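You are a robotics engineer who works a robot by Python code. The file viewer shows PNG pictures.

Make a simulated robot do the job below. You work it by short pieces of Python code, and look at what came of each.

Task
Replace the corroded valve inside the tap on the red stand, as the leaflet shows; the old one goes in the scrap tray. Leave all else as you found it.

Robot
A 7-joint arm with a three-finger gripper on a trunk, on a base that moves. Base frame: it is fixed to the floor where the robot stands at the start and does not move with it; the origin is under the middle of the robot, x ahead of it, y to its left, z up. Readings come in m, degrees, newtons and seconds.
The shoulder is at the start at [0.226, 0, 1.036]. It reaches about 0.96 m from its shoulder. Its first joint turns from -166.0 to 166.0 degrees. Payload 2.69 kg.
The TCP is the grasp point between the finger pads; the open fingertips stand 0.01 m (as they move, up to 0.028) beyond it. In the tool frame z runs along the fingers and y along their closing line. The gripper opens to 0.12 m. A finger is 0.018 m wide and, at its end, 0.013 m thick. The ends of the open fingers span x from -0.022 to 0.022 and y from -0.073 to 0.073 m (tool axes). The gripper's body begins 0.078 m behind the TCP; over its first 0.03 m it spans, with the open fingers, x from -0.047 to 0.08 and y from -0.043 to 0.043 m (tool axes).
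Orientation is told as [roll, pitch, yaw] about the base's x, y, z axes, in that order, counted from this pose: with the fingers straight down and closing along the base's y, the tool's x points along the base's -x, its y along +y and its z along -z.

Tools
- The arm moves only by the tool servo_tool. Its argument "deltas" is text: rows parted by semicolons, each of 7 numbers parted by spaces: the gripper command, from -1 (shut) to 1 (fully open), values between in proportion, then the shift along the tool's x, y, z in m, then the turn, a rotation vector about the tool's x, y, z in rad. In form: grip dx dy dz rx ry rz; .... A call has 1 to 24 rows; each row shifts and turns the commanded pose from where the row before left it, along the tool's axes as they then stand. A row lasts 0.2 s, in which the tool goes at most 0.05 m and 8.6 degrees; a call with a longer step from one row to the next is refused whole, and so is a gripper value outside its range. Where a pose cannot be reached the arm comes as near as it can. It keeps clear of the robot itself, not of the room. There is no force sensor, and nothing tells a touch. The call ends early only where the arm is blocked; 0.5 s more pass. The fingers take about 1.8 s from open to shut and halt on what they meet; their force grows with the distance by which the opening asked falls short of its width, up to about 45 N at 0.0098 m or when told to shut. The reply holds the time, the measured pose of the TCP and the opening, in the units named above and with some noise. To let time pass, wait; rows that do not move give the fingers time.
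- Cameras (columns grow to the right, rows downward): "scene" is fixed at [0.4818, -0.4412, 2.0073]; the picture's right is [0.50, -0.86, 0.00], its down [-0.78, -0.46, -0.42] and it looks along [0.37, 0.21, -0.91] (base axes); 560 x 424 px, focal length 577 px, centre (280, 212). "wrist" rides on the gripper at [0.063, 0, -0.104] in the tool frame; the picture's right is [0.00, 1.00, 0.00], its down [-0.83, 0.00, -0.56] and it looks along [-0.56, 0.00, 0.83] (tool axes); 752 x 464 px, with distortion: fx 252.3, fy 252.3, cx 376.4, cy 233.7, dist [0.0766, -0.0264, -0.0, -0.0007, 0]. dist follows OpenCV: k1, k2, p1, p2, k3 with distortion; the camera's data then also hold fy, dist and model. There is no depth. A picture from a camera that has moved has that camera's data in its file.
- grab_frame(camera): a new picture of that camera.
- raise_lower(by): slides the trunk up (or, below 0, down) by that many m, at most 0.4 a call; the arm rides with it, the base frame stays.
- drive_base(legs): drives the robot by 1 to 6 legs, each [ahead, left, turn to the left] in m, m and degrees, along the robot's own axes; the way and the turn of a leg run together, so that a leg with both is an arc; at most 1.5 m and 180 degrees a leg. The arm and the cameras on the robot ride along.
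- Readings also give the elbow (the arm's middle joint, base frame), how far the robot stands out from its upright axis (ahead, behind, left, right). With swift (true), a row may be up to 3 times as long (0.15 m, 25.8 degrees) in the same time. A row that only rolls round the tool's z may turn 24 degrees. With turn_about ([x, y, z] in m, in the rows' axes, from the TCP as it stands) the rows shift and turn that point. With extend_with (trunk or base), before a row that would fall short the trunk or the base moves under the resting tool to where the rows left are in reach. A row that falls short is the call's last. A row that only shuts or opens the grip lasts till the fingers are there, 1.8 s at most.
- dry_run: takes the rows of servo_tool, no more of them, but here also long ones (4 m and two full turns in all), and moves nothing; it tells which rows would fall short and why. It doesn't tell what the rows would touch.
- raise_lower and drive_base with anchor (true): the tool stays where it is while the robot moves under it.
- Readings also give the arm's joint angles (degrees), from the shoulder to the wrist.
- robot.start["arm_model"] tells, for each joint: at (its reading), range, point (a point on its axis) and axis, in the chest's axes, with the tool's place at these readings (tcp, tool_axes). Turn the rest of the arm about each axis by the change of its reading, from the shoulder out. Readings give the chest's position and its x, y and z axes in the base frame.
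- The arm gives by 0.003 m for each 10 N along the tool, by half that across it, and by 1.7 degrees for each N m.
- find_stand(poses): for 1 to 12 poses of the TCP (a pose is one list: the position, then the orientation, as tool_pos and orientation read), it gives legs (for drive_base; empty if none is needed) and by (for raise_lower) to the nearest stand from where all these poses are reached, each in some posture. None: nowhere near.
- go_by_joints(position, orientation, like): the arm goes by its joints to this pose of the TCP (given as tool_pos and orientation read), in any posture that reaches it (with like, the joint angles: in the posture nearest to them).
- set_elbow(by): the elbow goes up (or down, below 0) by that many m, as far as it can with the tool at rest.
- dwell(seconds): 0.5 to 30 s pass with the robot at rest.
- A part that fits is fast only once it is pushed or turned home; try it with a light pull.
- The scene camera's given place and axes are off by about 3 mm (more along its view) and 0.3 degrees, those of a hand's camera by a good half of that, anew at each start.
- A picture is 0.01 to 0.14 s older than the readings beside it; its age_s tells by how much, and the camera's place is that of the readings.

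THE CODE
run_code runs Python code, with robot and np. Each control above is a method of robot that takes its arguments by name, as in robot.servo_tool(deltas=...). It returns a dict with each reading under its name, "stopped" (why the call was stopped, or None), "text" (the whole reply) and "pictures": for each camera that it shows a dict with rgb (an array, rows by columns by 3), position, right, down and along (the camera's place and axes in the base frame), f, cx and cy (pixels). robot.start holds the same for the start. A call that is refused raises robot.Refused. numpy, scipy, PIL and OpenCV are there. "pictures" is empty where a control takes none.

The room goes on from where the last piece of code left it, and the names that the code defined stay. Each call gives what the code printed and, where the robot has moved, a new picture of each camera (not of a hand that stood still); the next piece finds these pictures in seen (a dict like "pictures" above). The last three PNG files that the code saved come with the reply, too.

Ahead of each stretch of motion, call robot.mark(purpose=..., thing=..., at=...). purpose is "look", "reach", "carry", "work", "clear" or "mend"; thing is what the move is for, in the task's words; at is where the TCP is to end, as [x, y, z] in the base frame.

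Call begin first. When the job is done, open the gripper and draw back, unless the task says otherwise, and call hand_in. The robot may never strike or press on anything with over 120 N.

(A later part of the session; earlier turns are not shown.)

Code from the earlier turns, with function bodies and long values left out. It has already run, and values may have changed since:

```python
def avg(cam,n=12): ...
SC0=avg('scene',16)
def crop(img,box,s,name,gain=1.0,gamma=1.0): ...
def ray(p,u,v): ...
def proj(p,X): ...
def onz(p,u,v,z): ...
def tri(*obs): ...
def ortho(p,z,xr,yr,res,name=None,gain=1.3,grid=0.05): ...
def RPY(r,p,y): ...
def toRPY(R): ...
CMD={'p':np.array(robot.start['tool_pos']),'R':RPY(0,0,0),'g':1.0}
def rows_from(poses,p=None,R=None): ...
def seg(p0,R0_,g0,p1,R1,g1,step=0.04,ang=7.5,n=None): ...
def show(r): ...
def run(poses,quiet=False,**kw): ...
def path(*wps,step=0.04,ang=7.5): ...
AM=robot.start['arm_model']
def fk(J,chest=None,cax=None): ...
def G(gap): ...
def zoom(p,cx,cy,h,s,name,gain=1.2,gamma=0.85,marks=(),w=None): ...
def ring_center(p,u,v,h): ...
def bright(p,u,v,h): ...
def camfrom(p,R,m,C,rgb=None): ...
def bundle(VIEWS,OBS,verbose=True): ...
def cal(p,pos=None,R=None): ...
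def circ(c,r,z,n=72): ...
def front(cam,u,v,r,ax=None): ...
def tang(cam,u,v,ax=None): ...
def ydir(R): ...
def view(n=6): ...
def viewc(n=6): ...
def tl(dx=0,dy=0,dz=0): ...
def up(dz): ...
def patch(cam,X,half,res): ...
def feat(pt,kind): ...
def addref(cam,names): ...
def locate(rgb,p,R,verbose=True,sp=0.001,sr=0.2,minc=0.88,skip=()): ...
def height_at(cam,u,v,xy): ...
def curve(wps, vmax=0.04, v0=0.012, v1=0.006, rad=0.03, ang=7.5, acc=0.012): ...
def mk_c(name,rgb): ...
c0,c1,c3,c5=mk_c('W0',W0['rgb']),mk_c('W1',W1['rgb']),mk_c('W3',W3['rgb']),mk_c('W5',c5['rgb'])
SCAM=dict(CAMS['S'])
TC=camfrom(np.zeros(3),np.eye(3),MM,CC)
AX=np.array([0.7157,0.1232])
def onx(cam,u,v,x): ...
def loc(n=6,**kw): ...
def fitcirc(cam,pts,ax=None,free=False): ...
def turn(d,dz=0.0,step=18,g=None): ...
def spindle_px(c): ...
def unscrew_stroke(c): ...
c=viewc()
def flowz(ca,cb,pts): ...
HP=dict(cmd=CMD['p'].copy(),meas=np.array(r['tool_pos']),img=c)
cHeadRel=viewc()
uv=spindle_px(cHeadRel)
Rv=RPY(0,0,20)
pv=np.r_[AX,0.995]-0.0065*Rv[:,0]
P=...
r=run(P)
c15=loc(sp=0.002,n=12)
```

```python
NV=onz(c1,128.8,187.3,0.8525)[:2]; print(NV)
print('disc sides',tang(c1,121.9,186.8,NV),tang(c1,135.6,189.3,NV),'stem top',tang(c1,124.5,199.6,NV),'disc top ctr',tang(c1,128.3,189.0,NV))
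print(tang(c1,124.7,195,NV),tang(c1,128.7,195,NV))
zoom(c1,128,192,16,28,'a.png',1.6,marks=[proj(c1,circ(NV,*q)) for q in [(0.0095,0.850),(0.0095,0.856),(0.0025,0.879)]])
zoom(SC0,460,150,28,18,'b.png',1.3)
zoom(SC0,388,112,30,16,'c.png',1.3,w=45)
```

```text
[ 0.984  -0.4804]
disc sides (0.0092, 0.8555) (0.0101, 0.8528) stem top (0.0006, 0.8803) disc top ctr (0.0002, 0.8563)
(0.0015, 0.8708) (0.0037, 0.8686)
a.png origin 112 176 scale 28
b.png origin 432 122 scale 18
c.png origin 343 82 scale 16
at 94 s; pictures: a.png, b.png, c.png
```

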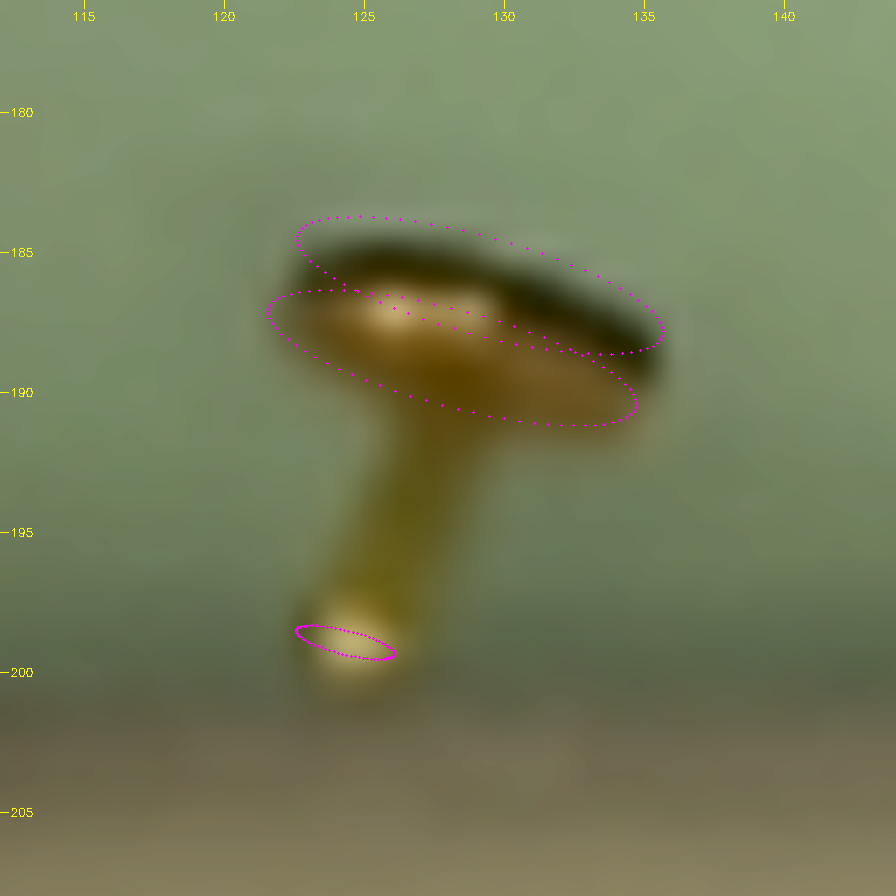

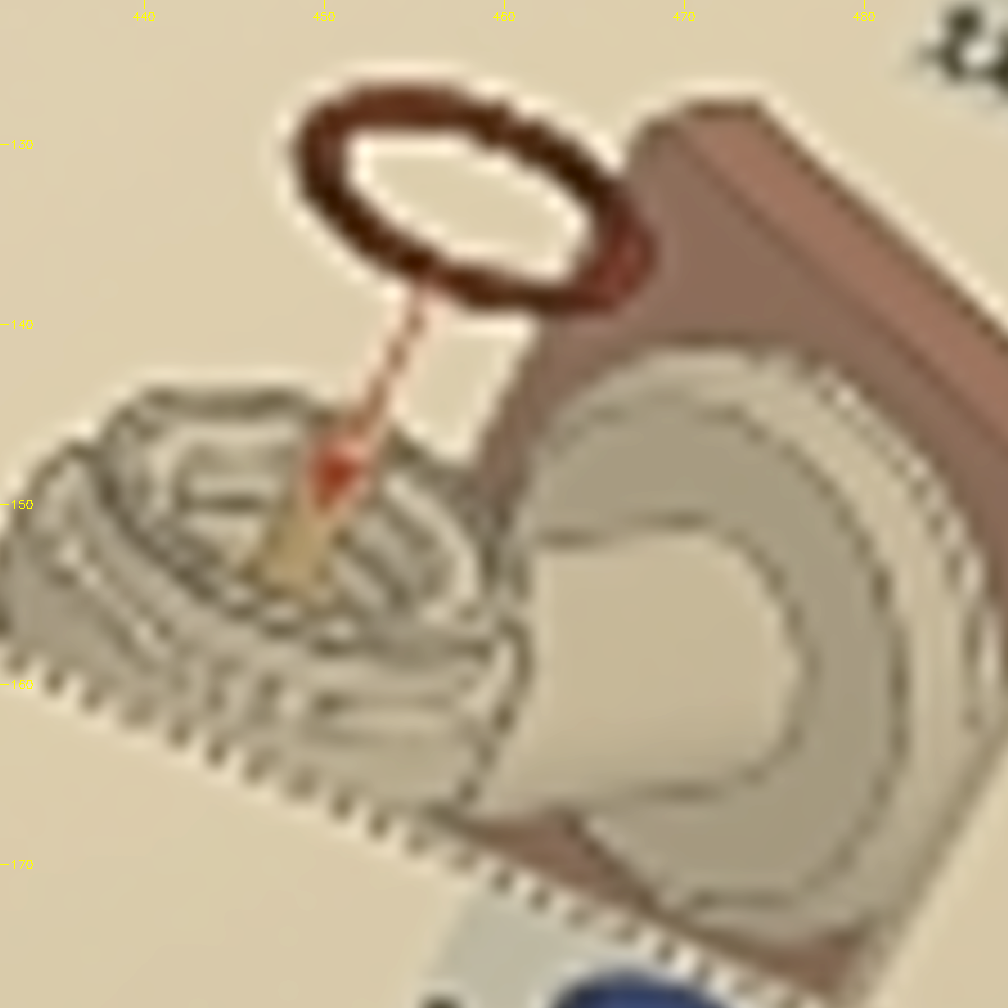

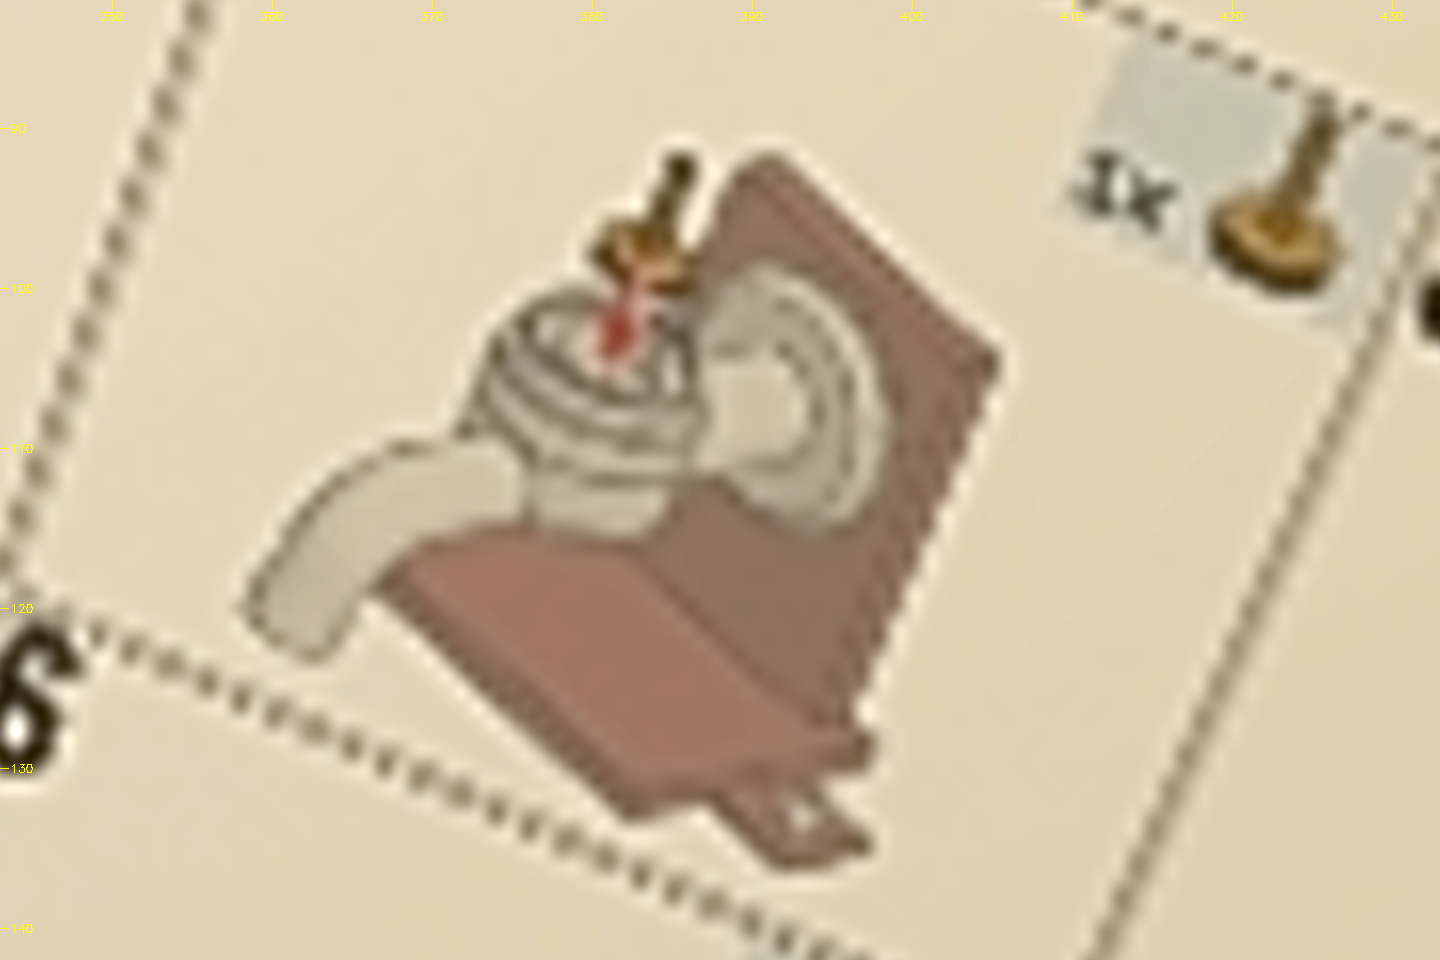

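```python
AX=np.array([0.7157,0.1230])
def tipz(gap): return 0.0274-0.0593+np.sqrt(0.0593**2-(gap/2-0.018)**2)
CMD['p']=c15['tp'].copy()
OV=np.array([0.7159,0.1238])
pv=np.r_[OV,0.9697]-0.0065*Rv[:,0]
robot.mark(purpose='reach',thing='corroded valve',at=pv.tolist())
r=run(curve([(pv+[0,0,0.012],None,G(0.018)),(pv,None,G(0.015))],vmax=0.012))
c16=loc(n=10)
zoom(c16,372,190,40,14,'a.png',1.5,marks=[proj(c16,circ(AX,0.0105,0.941)),(proj(c16,circ(OV,0.0025,0.9505)),(0,255,255))])
```

```text
t 95.0 pos [0.7198, 0.1264, 0.9714] ori [0.2, 0.3, 19.7] gap 0.0147 stopped None
   err mm [-2.208   0.3769  1.7   ] cmd [0.722  0.126  0.9697] [ 0.  0. 20.] g -0.75
   J [-84.9, 104.8, 76.8, 102.7, 72.4, 99.5, 139.4] elbow [0.3788, 0.2227, 1.1384] trunk [-0.614, -0.001]
loc [0.7217 0.1263 0.97  ] [ 0.17  0.59 19.92] d mm [-0.3  0.3  0.3] [('oring', 0.94, 0.3), ('ear', 0.99, 0.1), ('baseFR', 0.99, 0.4), ('baseBR', 1.0, 0.1), ('topL', 0.99, 0.0), ('green', 0.94, 0.1)]
a.png origin 332 150 scale 14
at 95 s; pictures: scene, wrist, a.png
```

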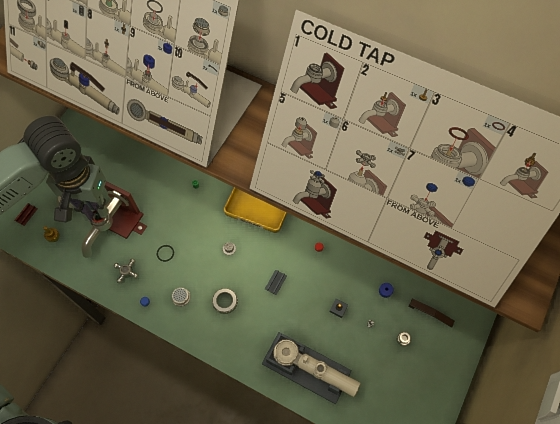

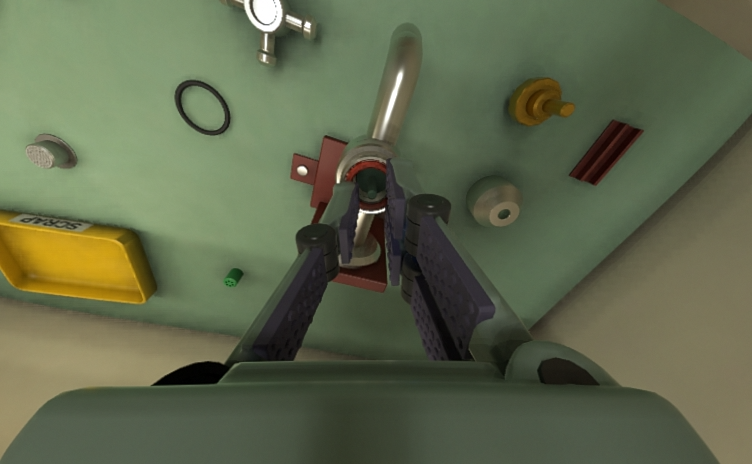

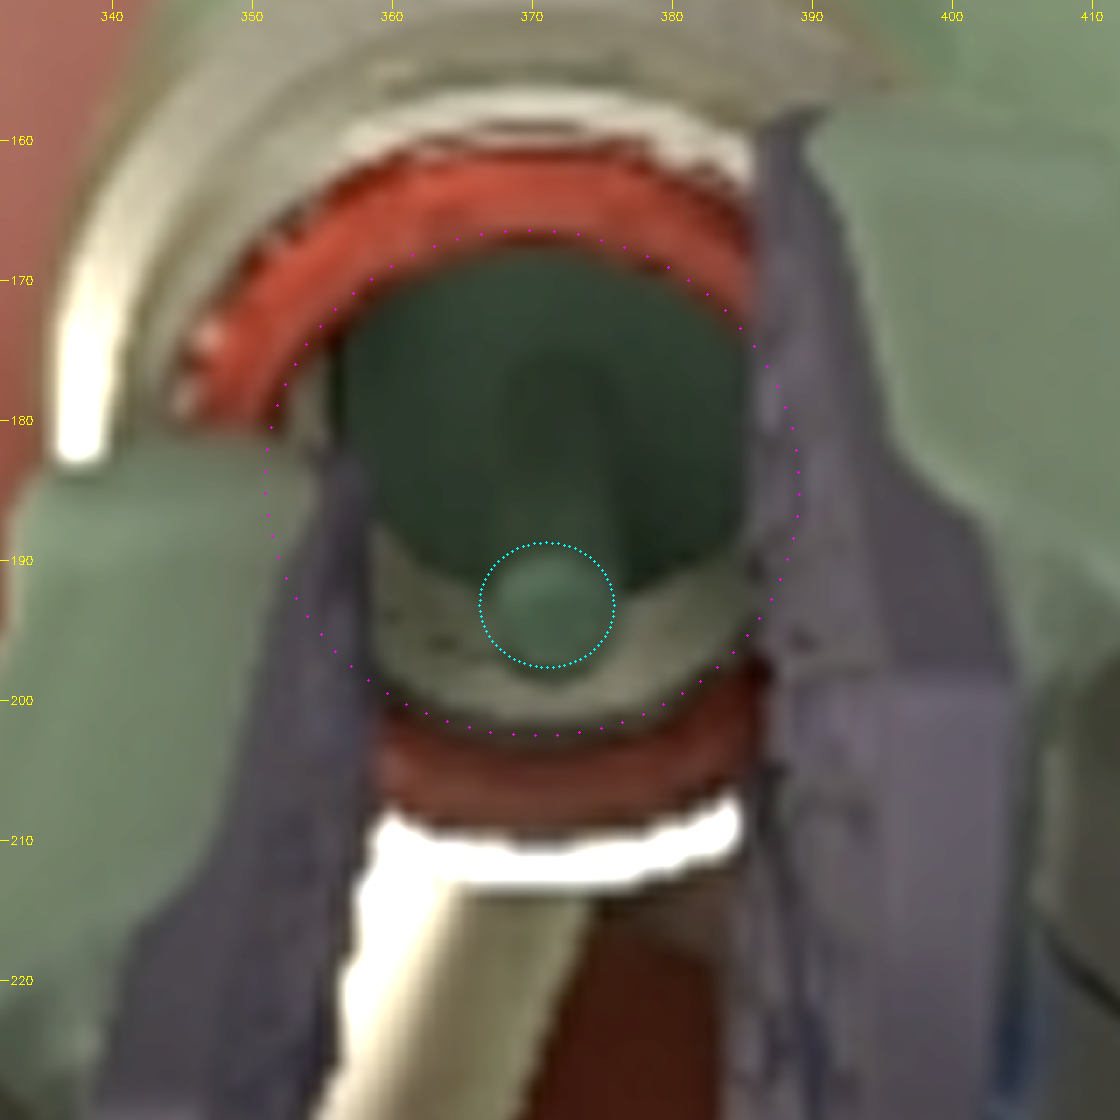

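```python
print(onz(TC,371.3,194.2,0.0195))
q=tl(-0.0007,-0.0010)
robot.mark(purpose='reach',thing='corroded valve',at=q.tolist())
r=run(path((q,None,G(0.011),{'n':1}),(None,None,-1,{'n':1})))
c17=loc(n=8)
robot.mark(purpose='carry',thing='corroded valve',at=up(0.032).tolist())
zoom(c17,372,190,40,10,'a.png',1.5,marks=[proj(c17,circ(AX,0.0105,0.941))])
if r['finger_gap']>0.002:
    r=run(path((up(0.032),None,None,{'n':6})))
    c18=loc(n=8); zoom(c18,372,180,40,12,'b.png',1.5,marks=[proj(c18,circ(AX,0.0105,0.941))])
```

```text
[ 0.0056 -0.0003  0.0195]
t 95.9 pos [0.7219, 0.1256, 0.971] ori [0.2, 0.2, 19.7] gap 0.0051 stopped None
   err mm [-1.1078  0.2771  1.3   ] cmd [0.723  0.1253 0.9697] [ 0.  0. 20.] g -1.0
   J [-84.7, 104.9, 76.8, 102.6, 72.4, 99.5, 139.3] elbow [0.3808, 0.2204, 1.1366] trunk [-0.614, -0.001]
loc [0.7229 0.1255 0.97  ] [ 0.17  0.52 19.93] d mm [-0.2  0.2  0.3] [('oring', 0.94, 0.2), ('ear', 0.99, 0.1), ('baseFR', 0.99, 0.3), ('baseBR', 1.0, 0.0), ('green', 0.94, 0.1)]
a.png origin 332 150 scale 10
t 97.5 pos [0.7217, 0.1263, 1.0044] ori [0.1, 0.2, 19.7] gap 0.0051 stopped None
   err mm [-1.3078  0.9771  2.7   ] cmd [0.723  0.1253 1.0017] [ 0.  0. 20.] g -1.0
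   J [-84.1, 107.1, 74.3, 99.8, 70.1, 102.1, 140.2] elbow [0.3831, 0.2174, 1.1515] trunk [-0.614, -0.001]
loc [0.7228 0.1261 1.0023] [ 0.09  0.24 19.92] d mm [-0.3  0.7  0.6] [('oring', 0.95, 0.3), ('ear', 0.99, 0.1), ('baseFR', 1.0, 0.2), ('baseBR', 1.0, 0.1), ('green', 0.95, 0.1)]
b.png origin 332 140 scale 12
at 98 s; pictures: scene, wrist, a.png, b.png
```

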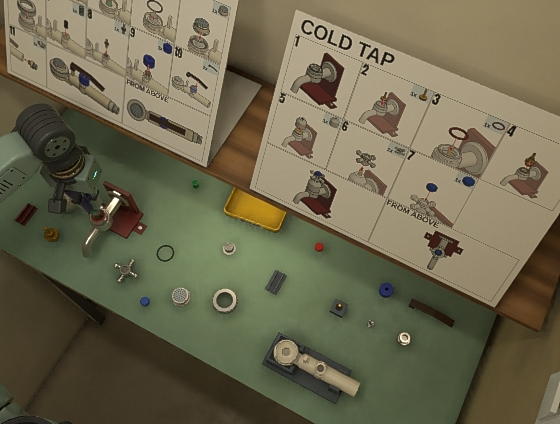

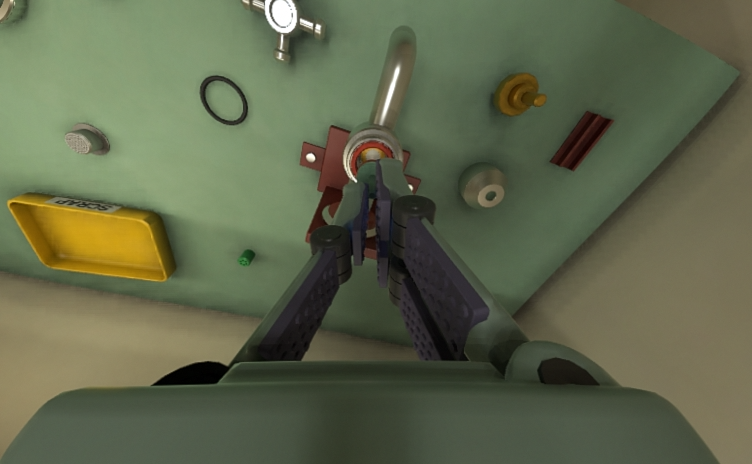

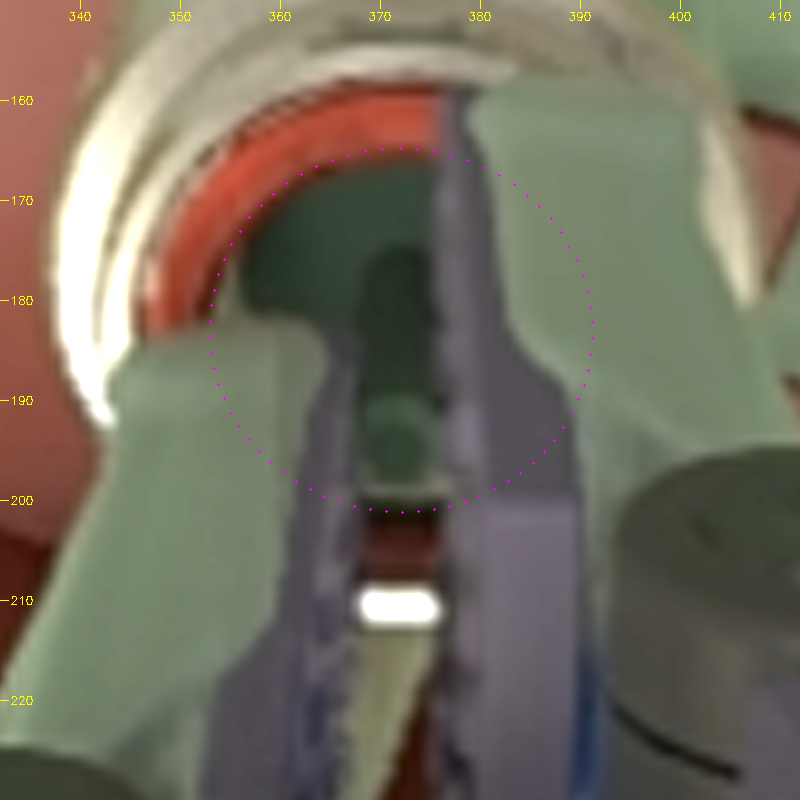

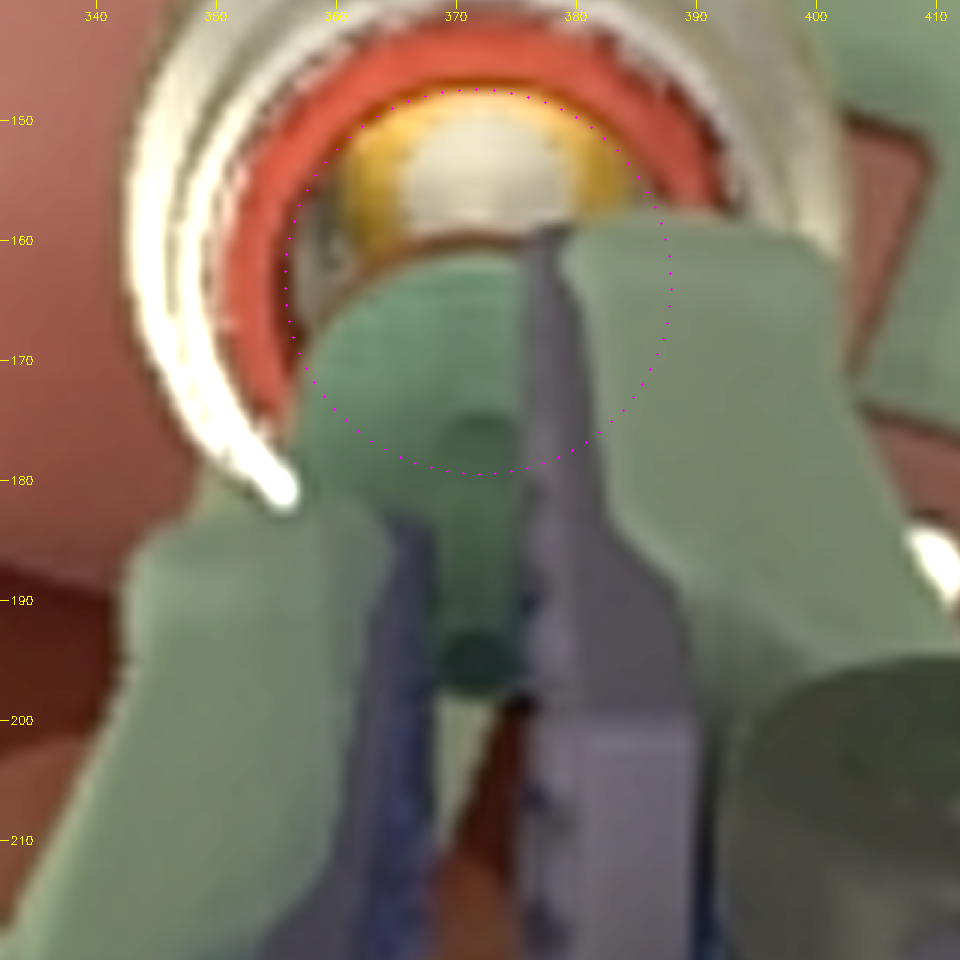

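```python
def cyl(c,a,r,l0,l1,n=40):
    a=np.array(a)/np.linalg.norm(a); u=np.cross(a,[0.3,0.5,0.8]); u/=np.linalg.norm(u); v=np.cross(a,u); t=np.linspace(0,2*np.pi,n,endpoint=False)
    ring=np.outer(np.cos(t),u)*r+np.outer(np.sin(t),v)*r
    return np.r_[c+a*l0+ring,c+a*l1+ring]
r0=robot.start; t,Rt,pts=fk(r0['joint angles'],np.array(r0['chest position']),r0['chest axes'])
S0=dict(SCAM,rgb=SC0['rgb'])
a6=np.array(AM['axis'][5]); fore=pts[5]-pts[3]; fore/=np.linalg.norm(fore)
zoom(S0,100,345,80,7,'a.png',1.6,0.7,w=100,marks=[proj(S0,cyl(pts[5],a6,0.040,-0.045,0.045)),(proj(S0,cyl(pts[5],fore,0.04,-0.2,-0.1)),(0,255,255)),(proj(S0,np.array([pts[5],pts[6],t])),(255,0,0))])
# tray
ortho(c18,0.868,(0.85,1.05),(-0.23,-0.02),0.0003,'b.png',grid=0.02)
ortho(c1,0.868,(0.85,1.05),(-0.23,-0.02),0.0003,'c.png',grid=0.02)
```

```text
a.png origin 0 265 scale 7
at 98 s; pictures: a.png, b.png, c.png
```

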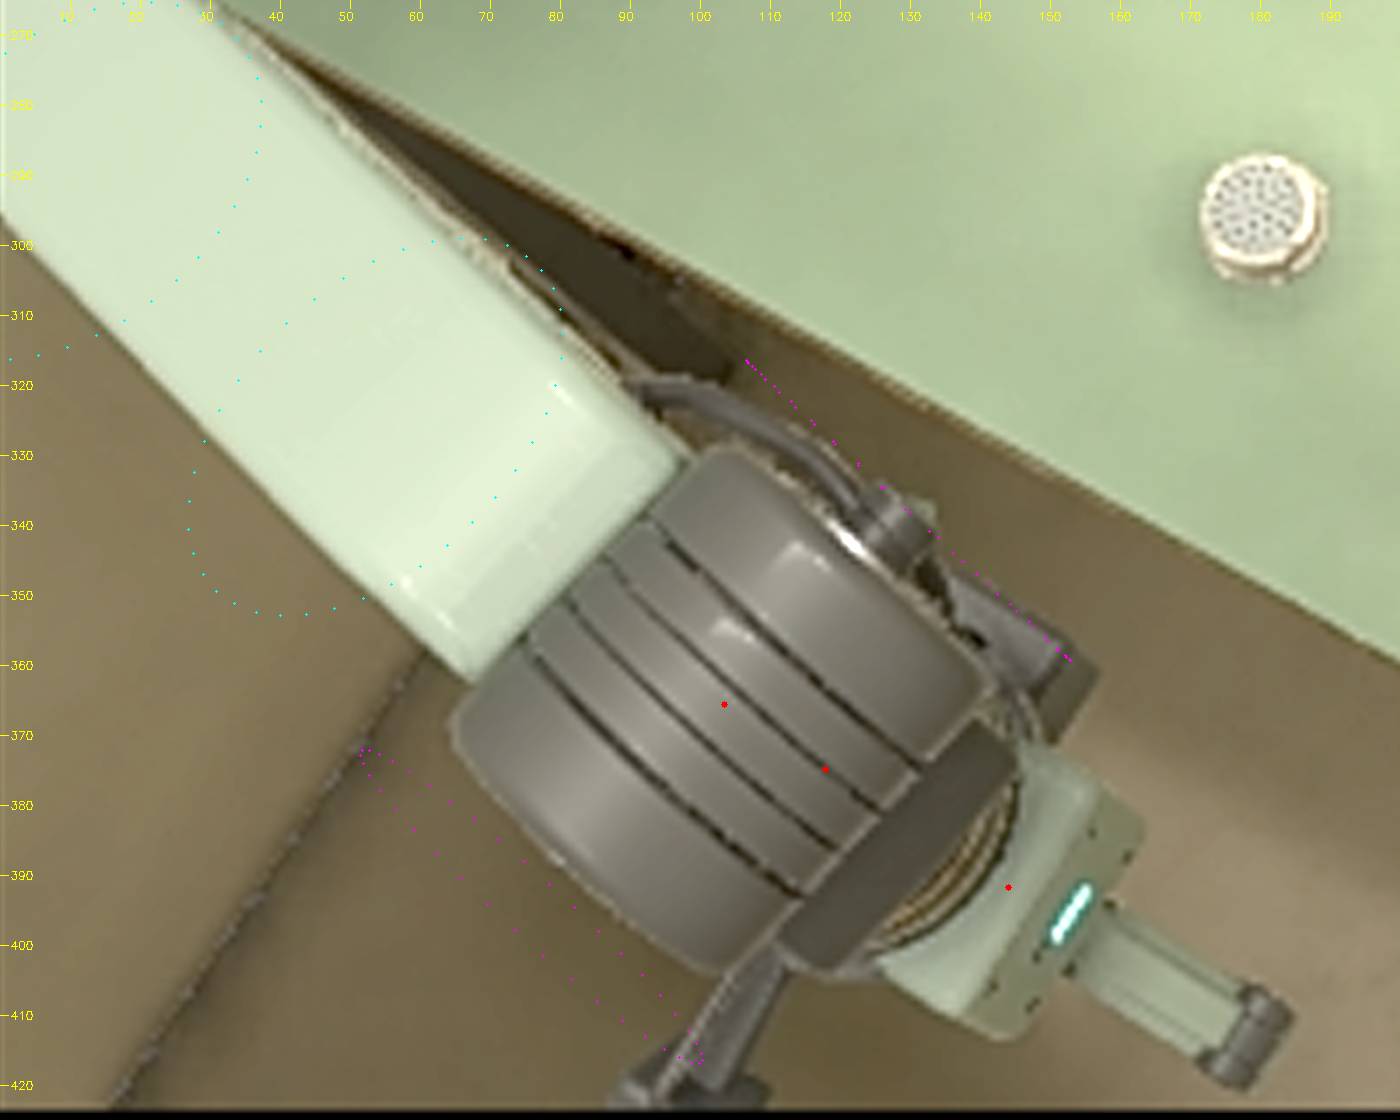

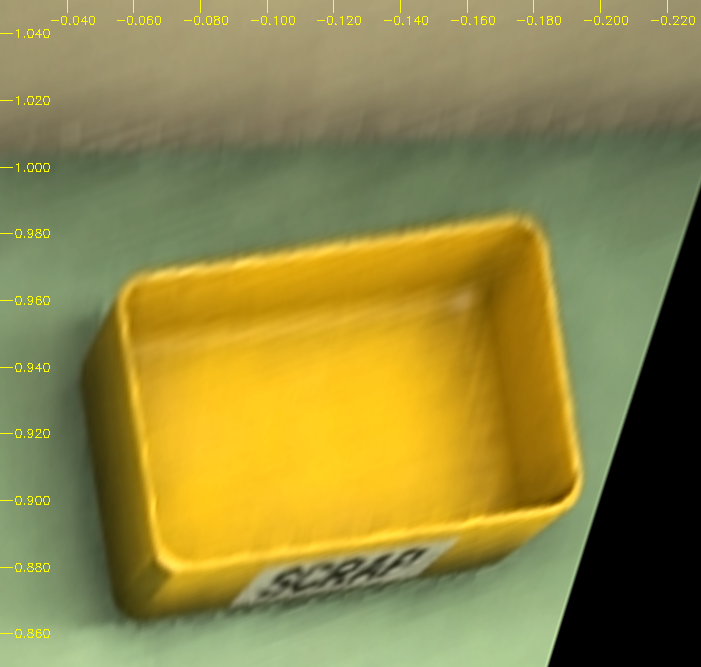

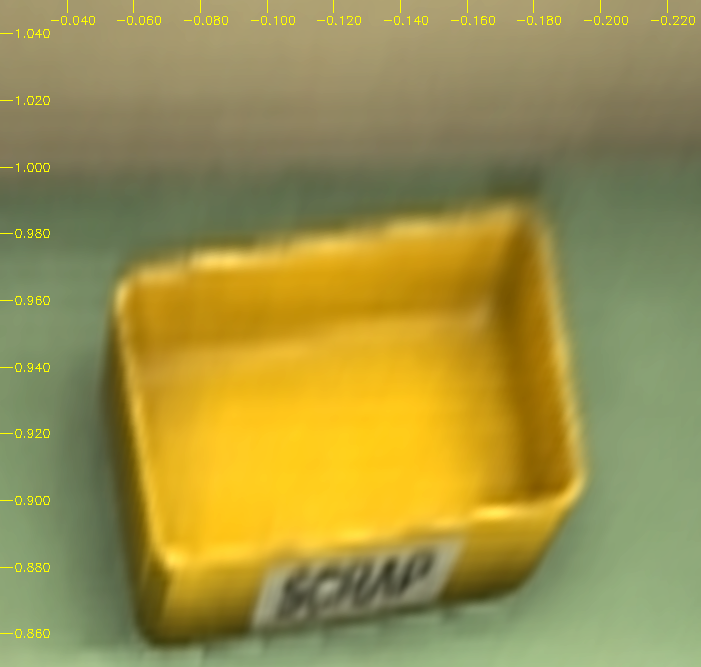

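```python
def handpts(gap):
    S=[]
    for x in(-0.022,0,0.022):
        for y in(-1,1):
            S+= [((x,y*(gap/2+0.006),0.024),0.006),((x,y*(gap/2+0.012),-0.005),0.012),((x,y*(gap/4+0.025),-0.04),0.012)]
    for x in np.linspace(-0.042,0.075,6):
        for y in(-0.038,0,0.038):
            for z in(-0.083,-0.105,-0.13): S.append(((x,y,z),0.008))
    for z in(-0.15,-0.18,-0.205): S.append(((0,0,z),0.042))
    S.append(((0,0,-0.2354),0.052))
    return np.array([s[0] for s in S]),np.array([s[1] for s in S])
BOX={'stand':((0.776,0.09,0.85),(0.79,0.16,0.948)),'tap':((0.63,0.10,0.85),(0.78,0.146,0.943)),'sprayer':((0.65,-0.49,0.85),(0.725,-0.30,0.95)),
     'bluecap':((0.885,-0.465,0.85),(0.92,-0.43,0.875)),'lever':((0.895,-0.60,0.85),(0.925,-0.50,0.872)),'conn':((0.815,-0.54,0.85),(0.845,-0.505,0.89)),
     'pin':((0.80,-0.40,0.85),(0.835,-0.365,0.88)),'spring':((0.81,-0.46,0.85),(0.835,-0.44,0.875)),'filter':((0.80,-0.135,0.85),(0.835,-0.10,0.875)),'red':((0.90,-0.30,0.85),(0.925,-0.27,0.862)),
     'green':((0.895,0.015,0.85),(0.915,0.037,0.868)),'trayfront':((0.88,-0.19,0.85),(0.897,-0.06,0.871)),'trayR':((0.89,-0.195,0.85),(0.985,-0.18,0.871)),'back':((1.025,-1,0),(1.2,1,2)),'wallR':((0,-1,0),(1.2,-0.66,2))}
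def clear(P):
    out={}
    for p,R,g in P:
        H,rad=handpts((g+1)*0.06); Wp=H@R.T+p
        for k,(lo,hi) in BOX.items():
            d=(np.linalg.norm(np.maximum(0,np.maximum(np.array(lo)-Wp,Wp-np.array(hi))),axis=1)-rad).min(); out[k]=min(out.get(k,9),d)
        ex=0.826-0.036*Wp[:,1]
        d=(np.hypot(np.maximum(0,ex-Wp[:,0]),np.maximum(0,1.14-Wp[:,2]))-rad).min(); out['shelf']=min(out.get('shelf',9),d)
    return {k:round(float(v),3) for k,v in out.items() if v<0.06}
Rt_=RPY(0,-42,0)
pt=np.array([0.907,-0.124,0.9005])
P=curve([([0.735,0.07,1.012],RPY(0,-8,14)),([0.80,-0.06,0.975],RPY(0,-32,3)),([0.875,-0.124,0.945],Rt_),(pt,Rt_)],rad=0.04)
print(len(P),clear(P),robot.dry_run(deltas=rows_from(P))['text'])
```

```text
13 {'stand': 0.036, 'tap': 0.03, 'filter': 0.029, 'trayfront': 0.0, 'trayR': 0.036, 'shelf': 0.041} every row is in reach
at 98 s; pictures: scene, wrist
```

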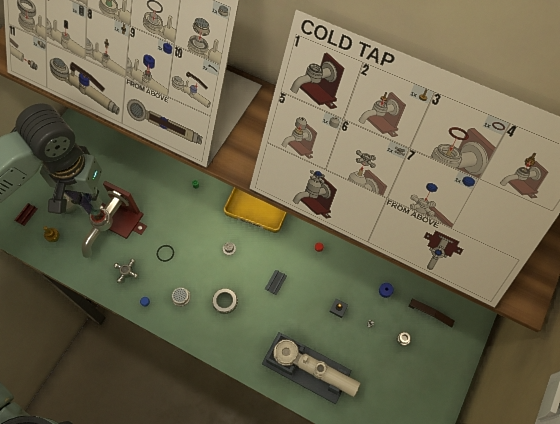

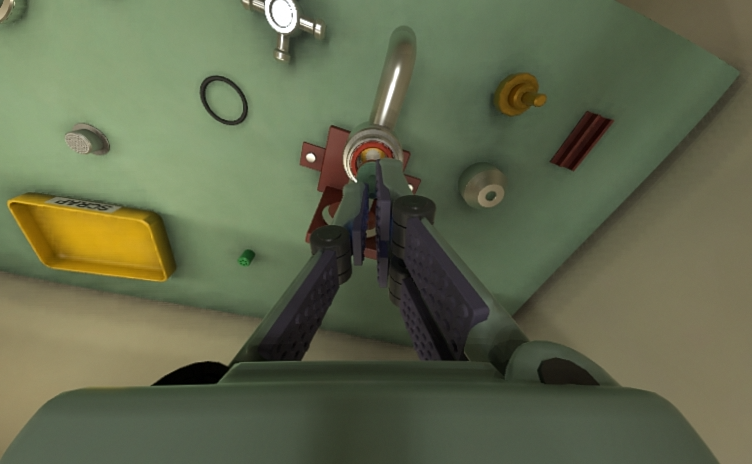

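```python
pt=np.array([0.916,-0.123,0.9005])
P=curve([([0.735,0.07,1.012],RPY(0,-8,14)),([0.80,-0.06,0.975],RPY(0,-32,3)),([0.885,-0.123,0.94],Rt_),(pt,Rt_)],rad=0.04)
print(len(P),clear(P))
robot.mark(purpose='carry',thing='corroded valve (to the scrap tray)',at=pt.tolist())
r=run(P)
c19=view(); zoom(c19,372,170,110,4,'a.png',1.3,w=170)
```

```text
13 {'stand': 0.036, 'tap': 0.03, 'filter': 0.029, 'trayfront': 0.006, 'trayR': 0.037, 'shelf': 0.041}
t 100.6 pos [0.9127, -0.1216, 0.9005] ori [-0.1, -42.1, -0.7] gap 0.0051 stopped None
   err mm [-3.3  1.4  0. ] cmd [ 0.916  -0.123   0.9005] [  0. -42.   0.] g -1.0
   J [-58.3, 98.8, 89.8, 116.0, 119.9, 65.5, 113.6] elbow [0.5321, 0.1619, 1.0938] trunk [-0.614, -0.001]
a.png origin 202 60 scale 4
at 101 s; pictures: scene, wrist, a.png
```

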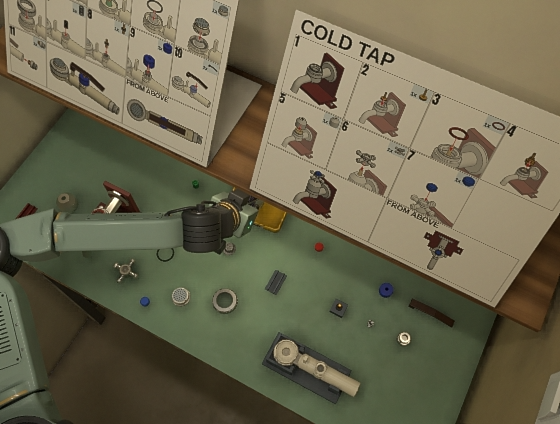

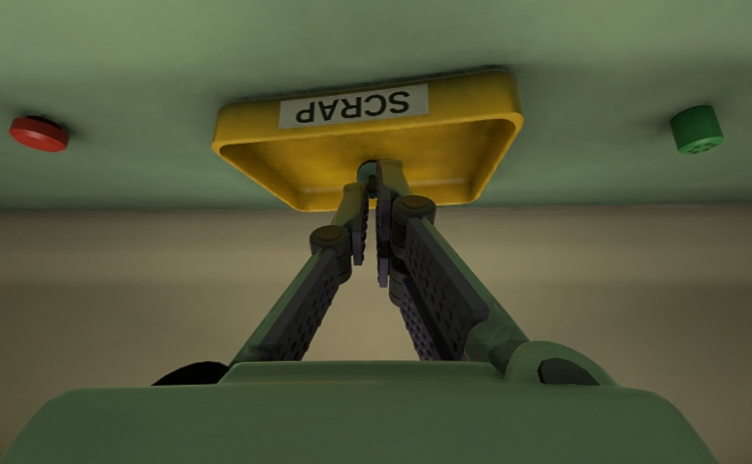

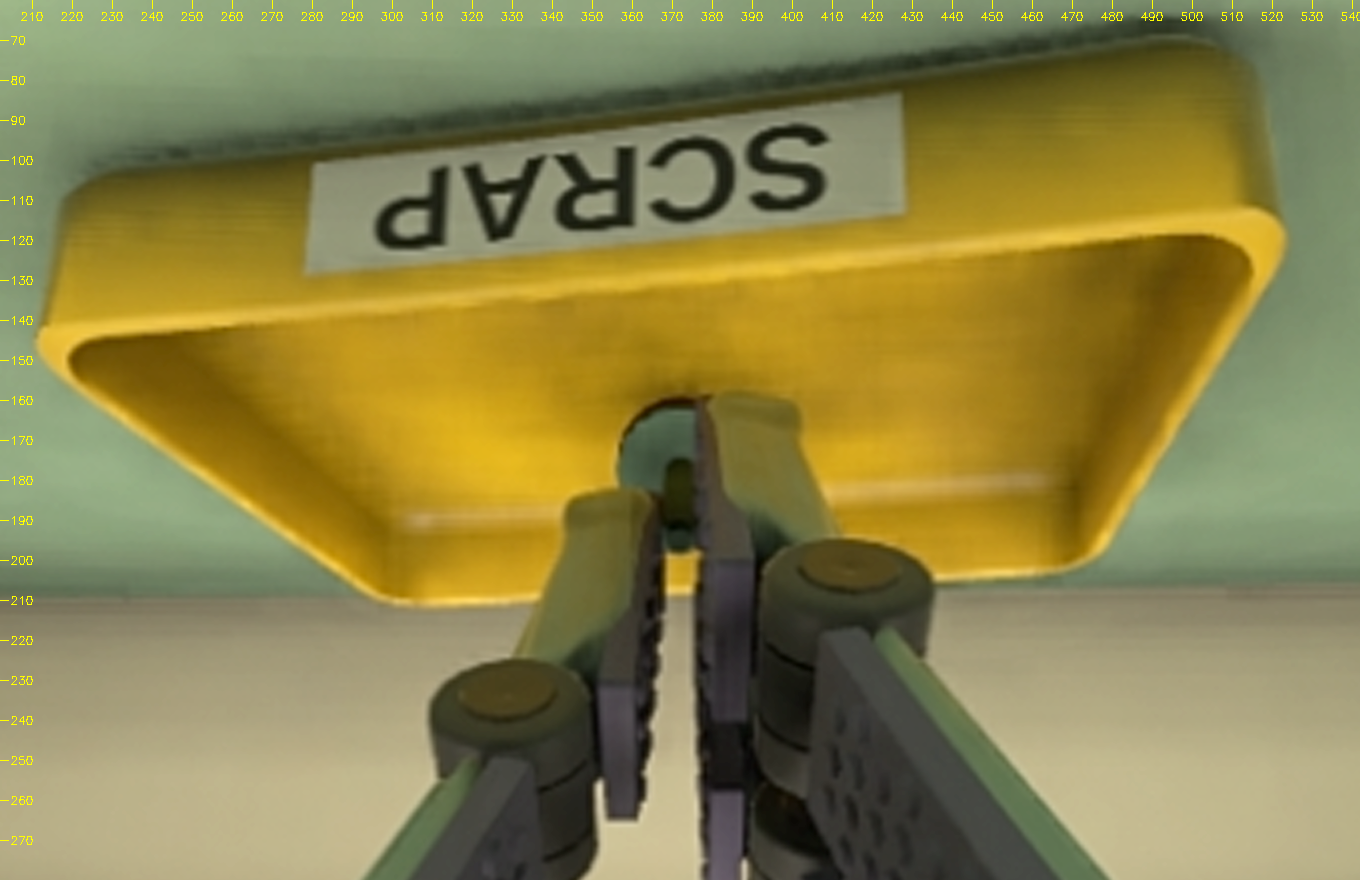

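```python
robot.mark(purpose='clear',thing='corroded valve (in the scrap tray)',at=CMD['p'].tolist())
r=run(path((None,None,G(0.026),{'n':1}),(None,None,None,{'n':1})))
c20=view(); zoom(c20,372,170,60,7,'a.png',1.3,w=90)
Rn=RPY(0,-42,0)
def grasp_from_top(top,R,xt=0.005,zt=0.0205): return np.array(top)-R@np.array([xt,0,zt])
pn=grasp_from_top([0.984,-0.4804,0.8785],Rn); pre=pn-0.04*Rn[:,2]; print(pn,pre)
P=curve([(CMD['p']+[-0.02,-0.005,0.04],),([0.915,-0.33,0.945],),(pre+[-0.012,0.02,0.008],),(pre,Rn)],rad=0.04)
print(len(P),clear(P),clear([(pn,Rn,G(0.02))]),robot.dry_run(deltas=rows_from(P+[(pn,Rn,G(0.02))]))['text'])
```

```text
t 101.5 pos [0.9127, -0.1216, 0.9005] ori [-0.1, -42.1, -0.7] gap 0.0259 stopped None
   err mm [-3.3  1.4  0. ] cmd [ 0.916  -0.123   0.9005] [  0. -42.   0.] g -0.567
   J [-58.3, 98.8, 89.8, 116.0, 119.9, 65.5, 113.6] elbow [0.5321, 0.1619, 1.0938] trunk [-0.614, -0.001]
a.png origin 282 110 scale 7
[ 0.974  -0.4804  0.8971] [ 0.9472 -0.4804  0.9268]
14 {'sprayer': 0.05, 'bluecap': 0.025, 'lever': 0.025, 'conn': 0.04, 'pin': 0.06, 'spring': 0.055, 'filter': 0.041, 'red': 0.043, 'trayfront': 0.01, 'trayR': 0.031, 'back': 0.039, 'shelf': 0.014} {'bluecap': 0.024, 'lever': 0.021, 'conn': 0.018, 'pin': 0.05, 'spring': 0.036, 'back': 0.013, 'shelf': 0.021} every row is in reach
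at 102 s; pictures: scene, wrist, a.png
```

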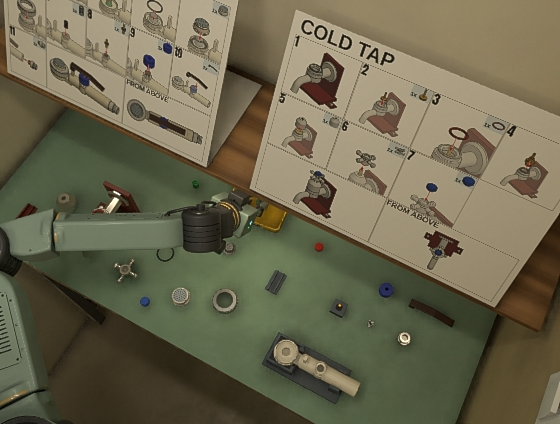

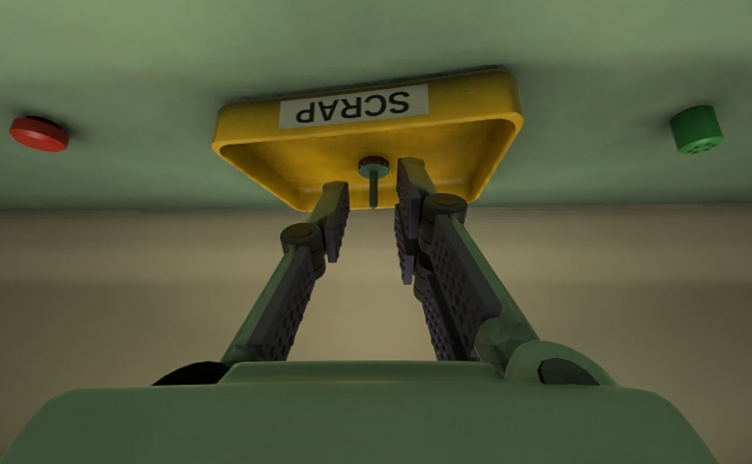

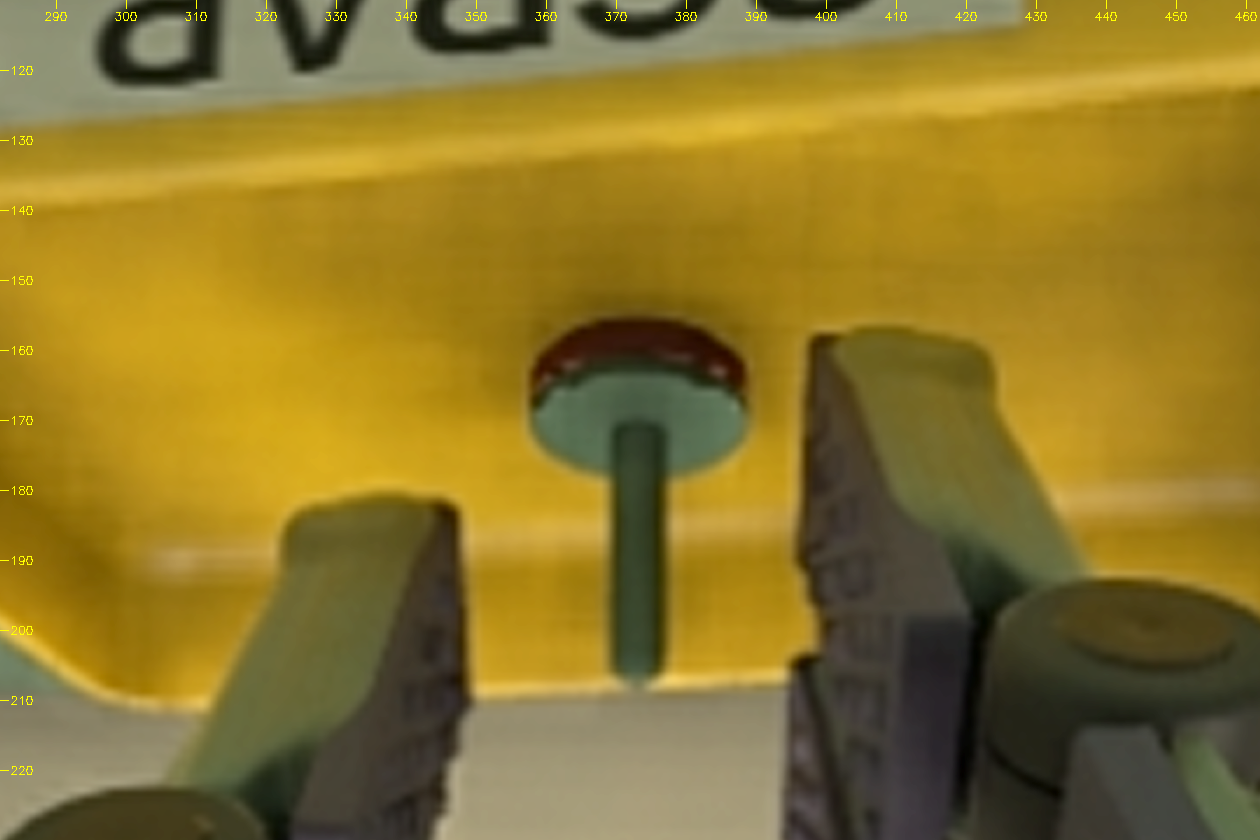

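```python
Rn=RPY(0,-43,0)
pn=grasp_from_top([0.984,-0.4804,0.8785],Rn); pre=pn+[-0.042,0,0.016]
P=curve([(CMD['p']+[-0.018,-0.004,0.034],),([0.905,-0.36,0.932],Rn),(pre+[-0.014,0.012,0.008],None,G(0.022)),(pre,Rn)],rad=0.035)
print(len(P),clear(P),clear([(pn,Rn,G(0.02))]))
robot.mark(purpose='reach',thing='new valve',at=pre.tolist())
r=run(P)
c21=view(10); zoom(c21,372,180,50,10,'a.png',1.5,w=70)
```

```text
14 {'sprayer': 0.036, 'bluecap': 0.005, 'lever': 0.005, 'conn': 0.024, 'pin': 0.045, 'spring': 0.039, 'filter': 0.041, 'red': 0.032, 'trayfront': 0.009, 'trayR': 0.024, 'back': 0.055, 'shelf': 0.039} {'bluecap': 0.024, 'lever': 0.02, 'conn': 0.016, 'pin': 0.049, 'spring': 0.034, 'back': 0.013, 'shelf': 0.025}
t 104.9 pos [0.9251, -0.4809, 0.9116] ori [-0.1, -42.7, -0.3] gap 0.0215 stopped None
   err mm [-6.5758 -0.5    -1.3027] cmd [ 0.9317 -0.4804  0.9129] [  0. -43.   0.] g -0.633
   J [-4.0, 100.8, 94.8, 85.2, 121.5, 80.2, 94.9] elbow [0.6719, -0.1326, 1.1031] trunk [-0.614, -0.001]
a.png origin 302 130 scale 10
at 105 s; pictures: scene, wrist, a.png
```

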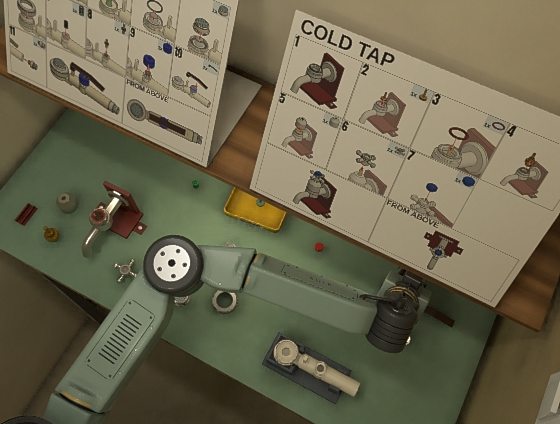

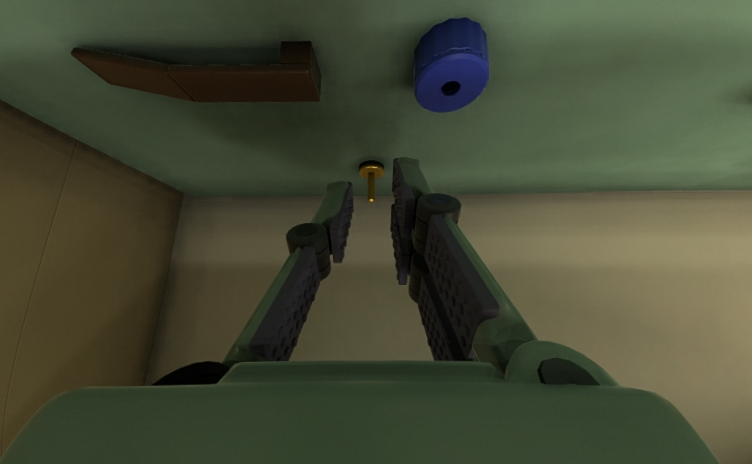

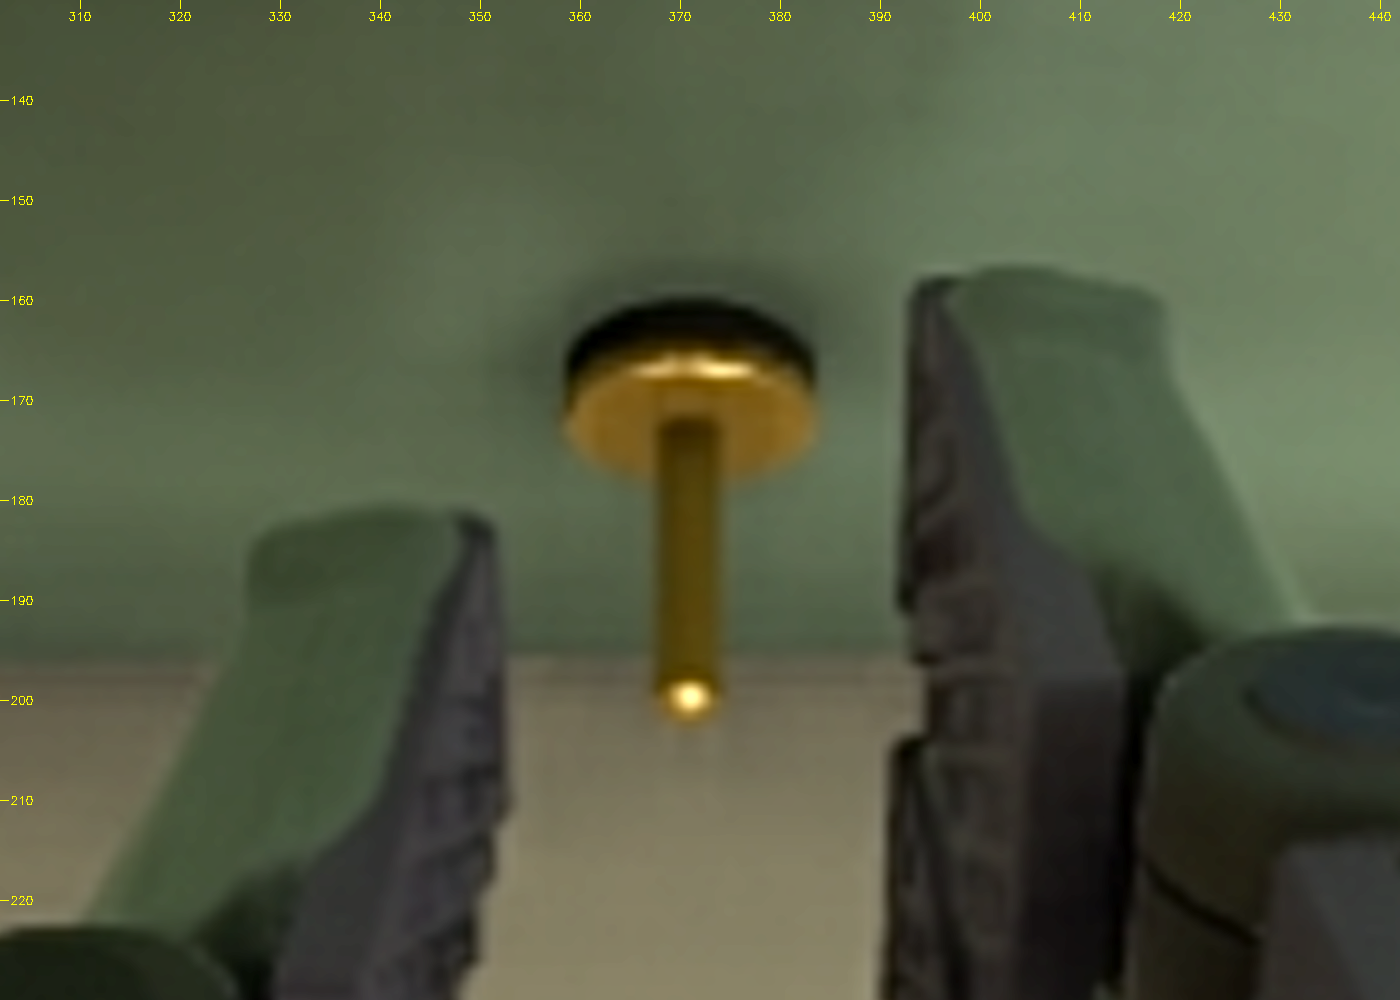

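```python
def edge1d(img,row,x0,x1,ch=None):
    a=img[row,x0:x1].astype(float); a=a.sum(1) if ch is None else a@np.array(ch); return a
def valve_model(X,R=0.0093,H=0.0285,hd=0.0055):
    return [circ(X,R,X[2]),circ(X,R,X[2]+hd),circ(X,0.0024,X[2]+H-0.0008),circ(X,0.0024,X[2]+hd)]
Xf=onz(c21,371.1,159.8,0.850); print('front of disc',Xf)
for R_ in (0.009,0.0095):
    X=Xf+[R_,0,0]; print(R_,X,'width px',np.ptp(proj(c21,circ(X,R_,0.853))[:,0]),'top',tang(c21,370.9,201.6,X[:2]),'disc top',tang(c21,371.1,172.3,X[:2]))
print('tri disc top',tri((c21,371.1,172.3),(c1,128.3,189.0)),'tri stem top',tri((c21,370.9,201.3),(c1,124.5,199.6)))
im=c21['rgb']
for row in (167,168,169): print(row,edge1d(im,row,354,389).astype(int))
# the old valve while held / in its bore
for row in (175,176,177): print(row,edge1d(c19['rgb'],row,352,364).astype(int),edge1d(c19['rgb'],row,364,380).astype(int))
print('old in hand: top',onz(TC,371.6,195,0.0195),'base front',onx(TC,372,174.5,0.0056+0.0025),'disc front top',onx(TC,372,161.3,0.0056+0.0093),'bottom',onx(TC,372,159.3,0.0056+0.0093))
```

```text
front of disc [ 0.9761 -0.4826  0.85  ]
0.009 [ 0.9851 -0.4826  0.85  ] width px 23.917188780017568 top (0.0001, 0.8784) disc top (0.0002, 0.8551)
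0.0095 [ 0.9856 -0.4826  0.85  ] width px 25.18374313750718 top (0.0001, 0.8782) disc top (0.0002, 0.8549)
tri disc top (array([ 0.9865, -0.4829,  0.8547]), [0.2, 0.2]) tri stem top (array([ 0.987 , -0.4829,  0.8782]), [0.7, 0.7])
167 [117 111 111 109  95  17  25  53  70  80 115 161 227 288 303 278 233 253 324 412 446 412 363 247 137 110 109 103  57  38 123 141 143 145 149]
168 [123 117 114 116  95  36  63  83 112 135 143 147 150 149 138 131 118 119 131 150 167 164 160 162 182 171 141 124 100  60 129 149 148 151 153]
169 [128 120 117 112 101  58  93 132 148 146 139 139 140 130 116 125 126 125 121 113 119 130 130 131 139 144 159 156 130 102 139 151 155 158 159]
175 [282 283 288 306 259 167 150 151 147 139 137 131] [124 119 116 118 119  99  59  34  35  37  63 102 113 102 107 113]
176 [283 283 291 307 228 163 151 151 145 139 136 128] [123 119 116 117 105  59  31  28  33  34  40  66  95  93 101 116]
177 [286 284 292 309 210 158 155 151 144 138 137 129] [124 117 117 119  90  37  33  39  41  41  42  63  91  93 107 122]
old in hand: top [ 0.0051 -0.0001  0.0195] base front [ 0.0081 -0.0002  0.0409] disc front top [ 0.0149 -0.0002  0.0438] bottom [ 0.0149 -0.0002  0.0475]
at 105 s; pictures: none, as the robot has not moved
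```

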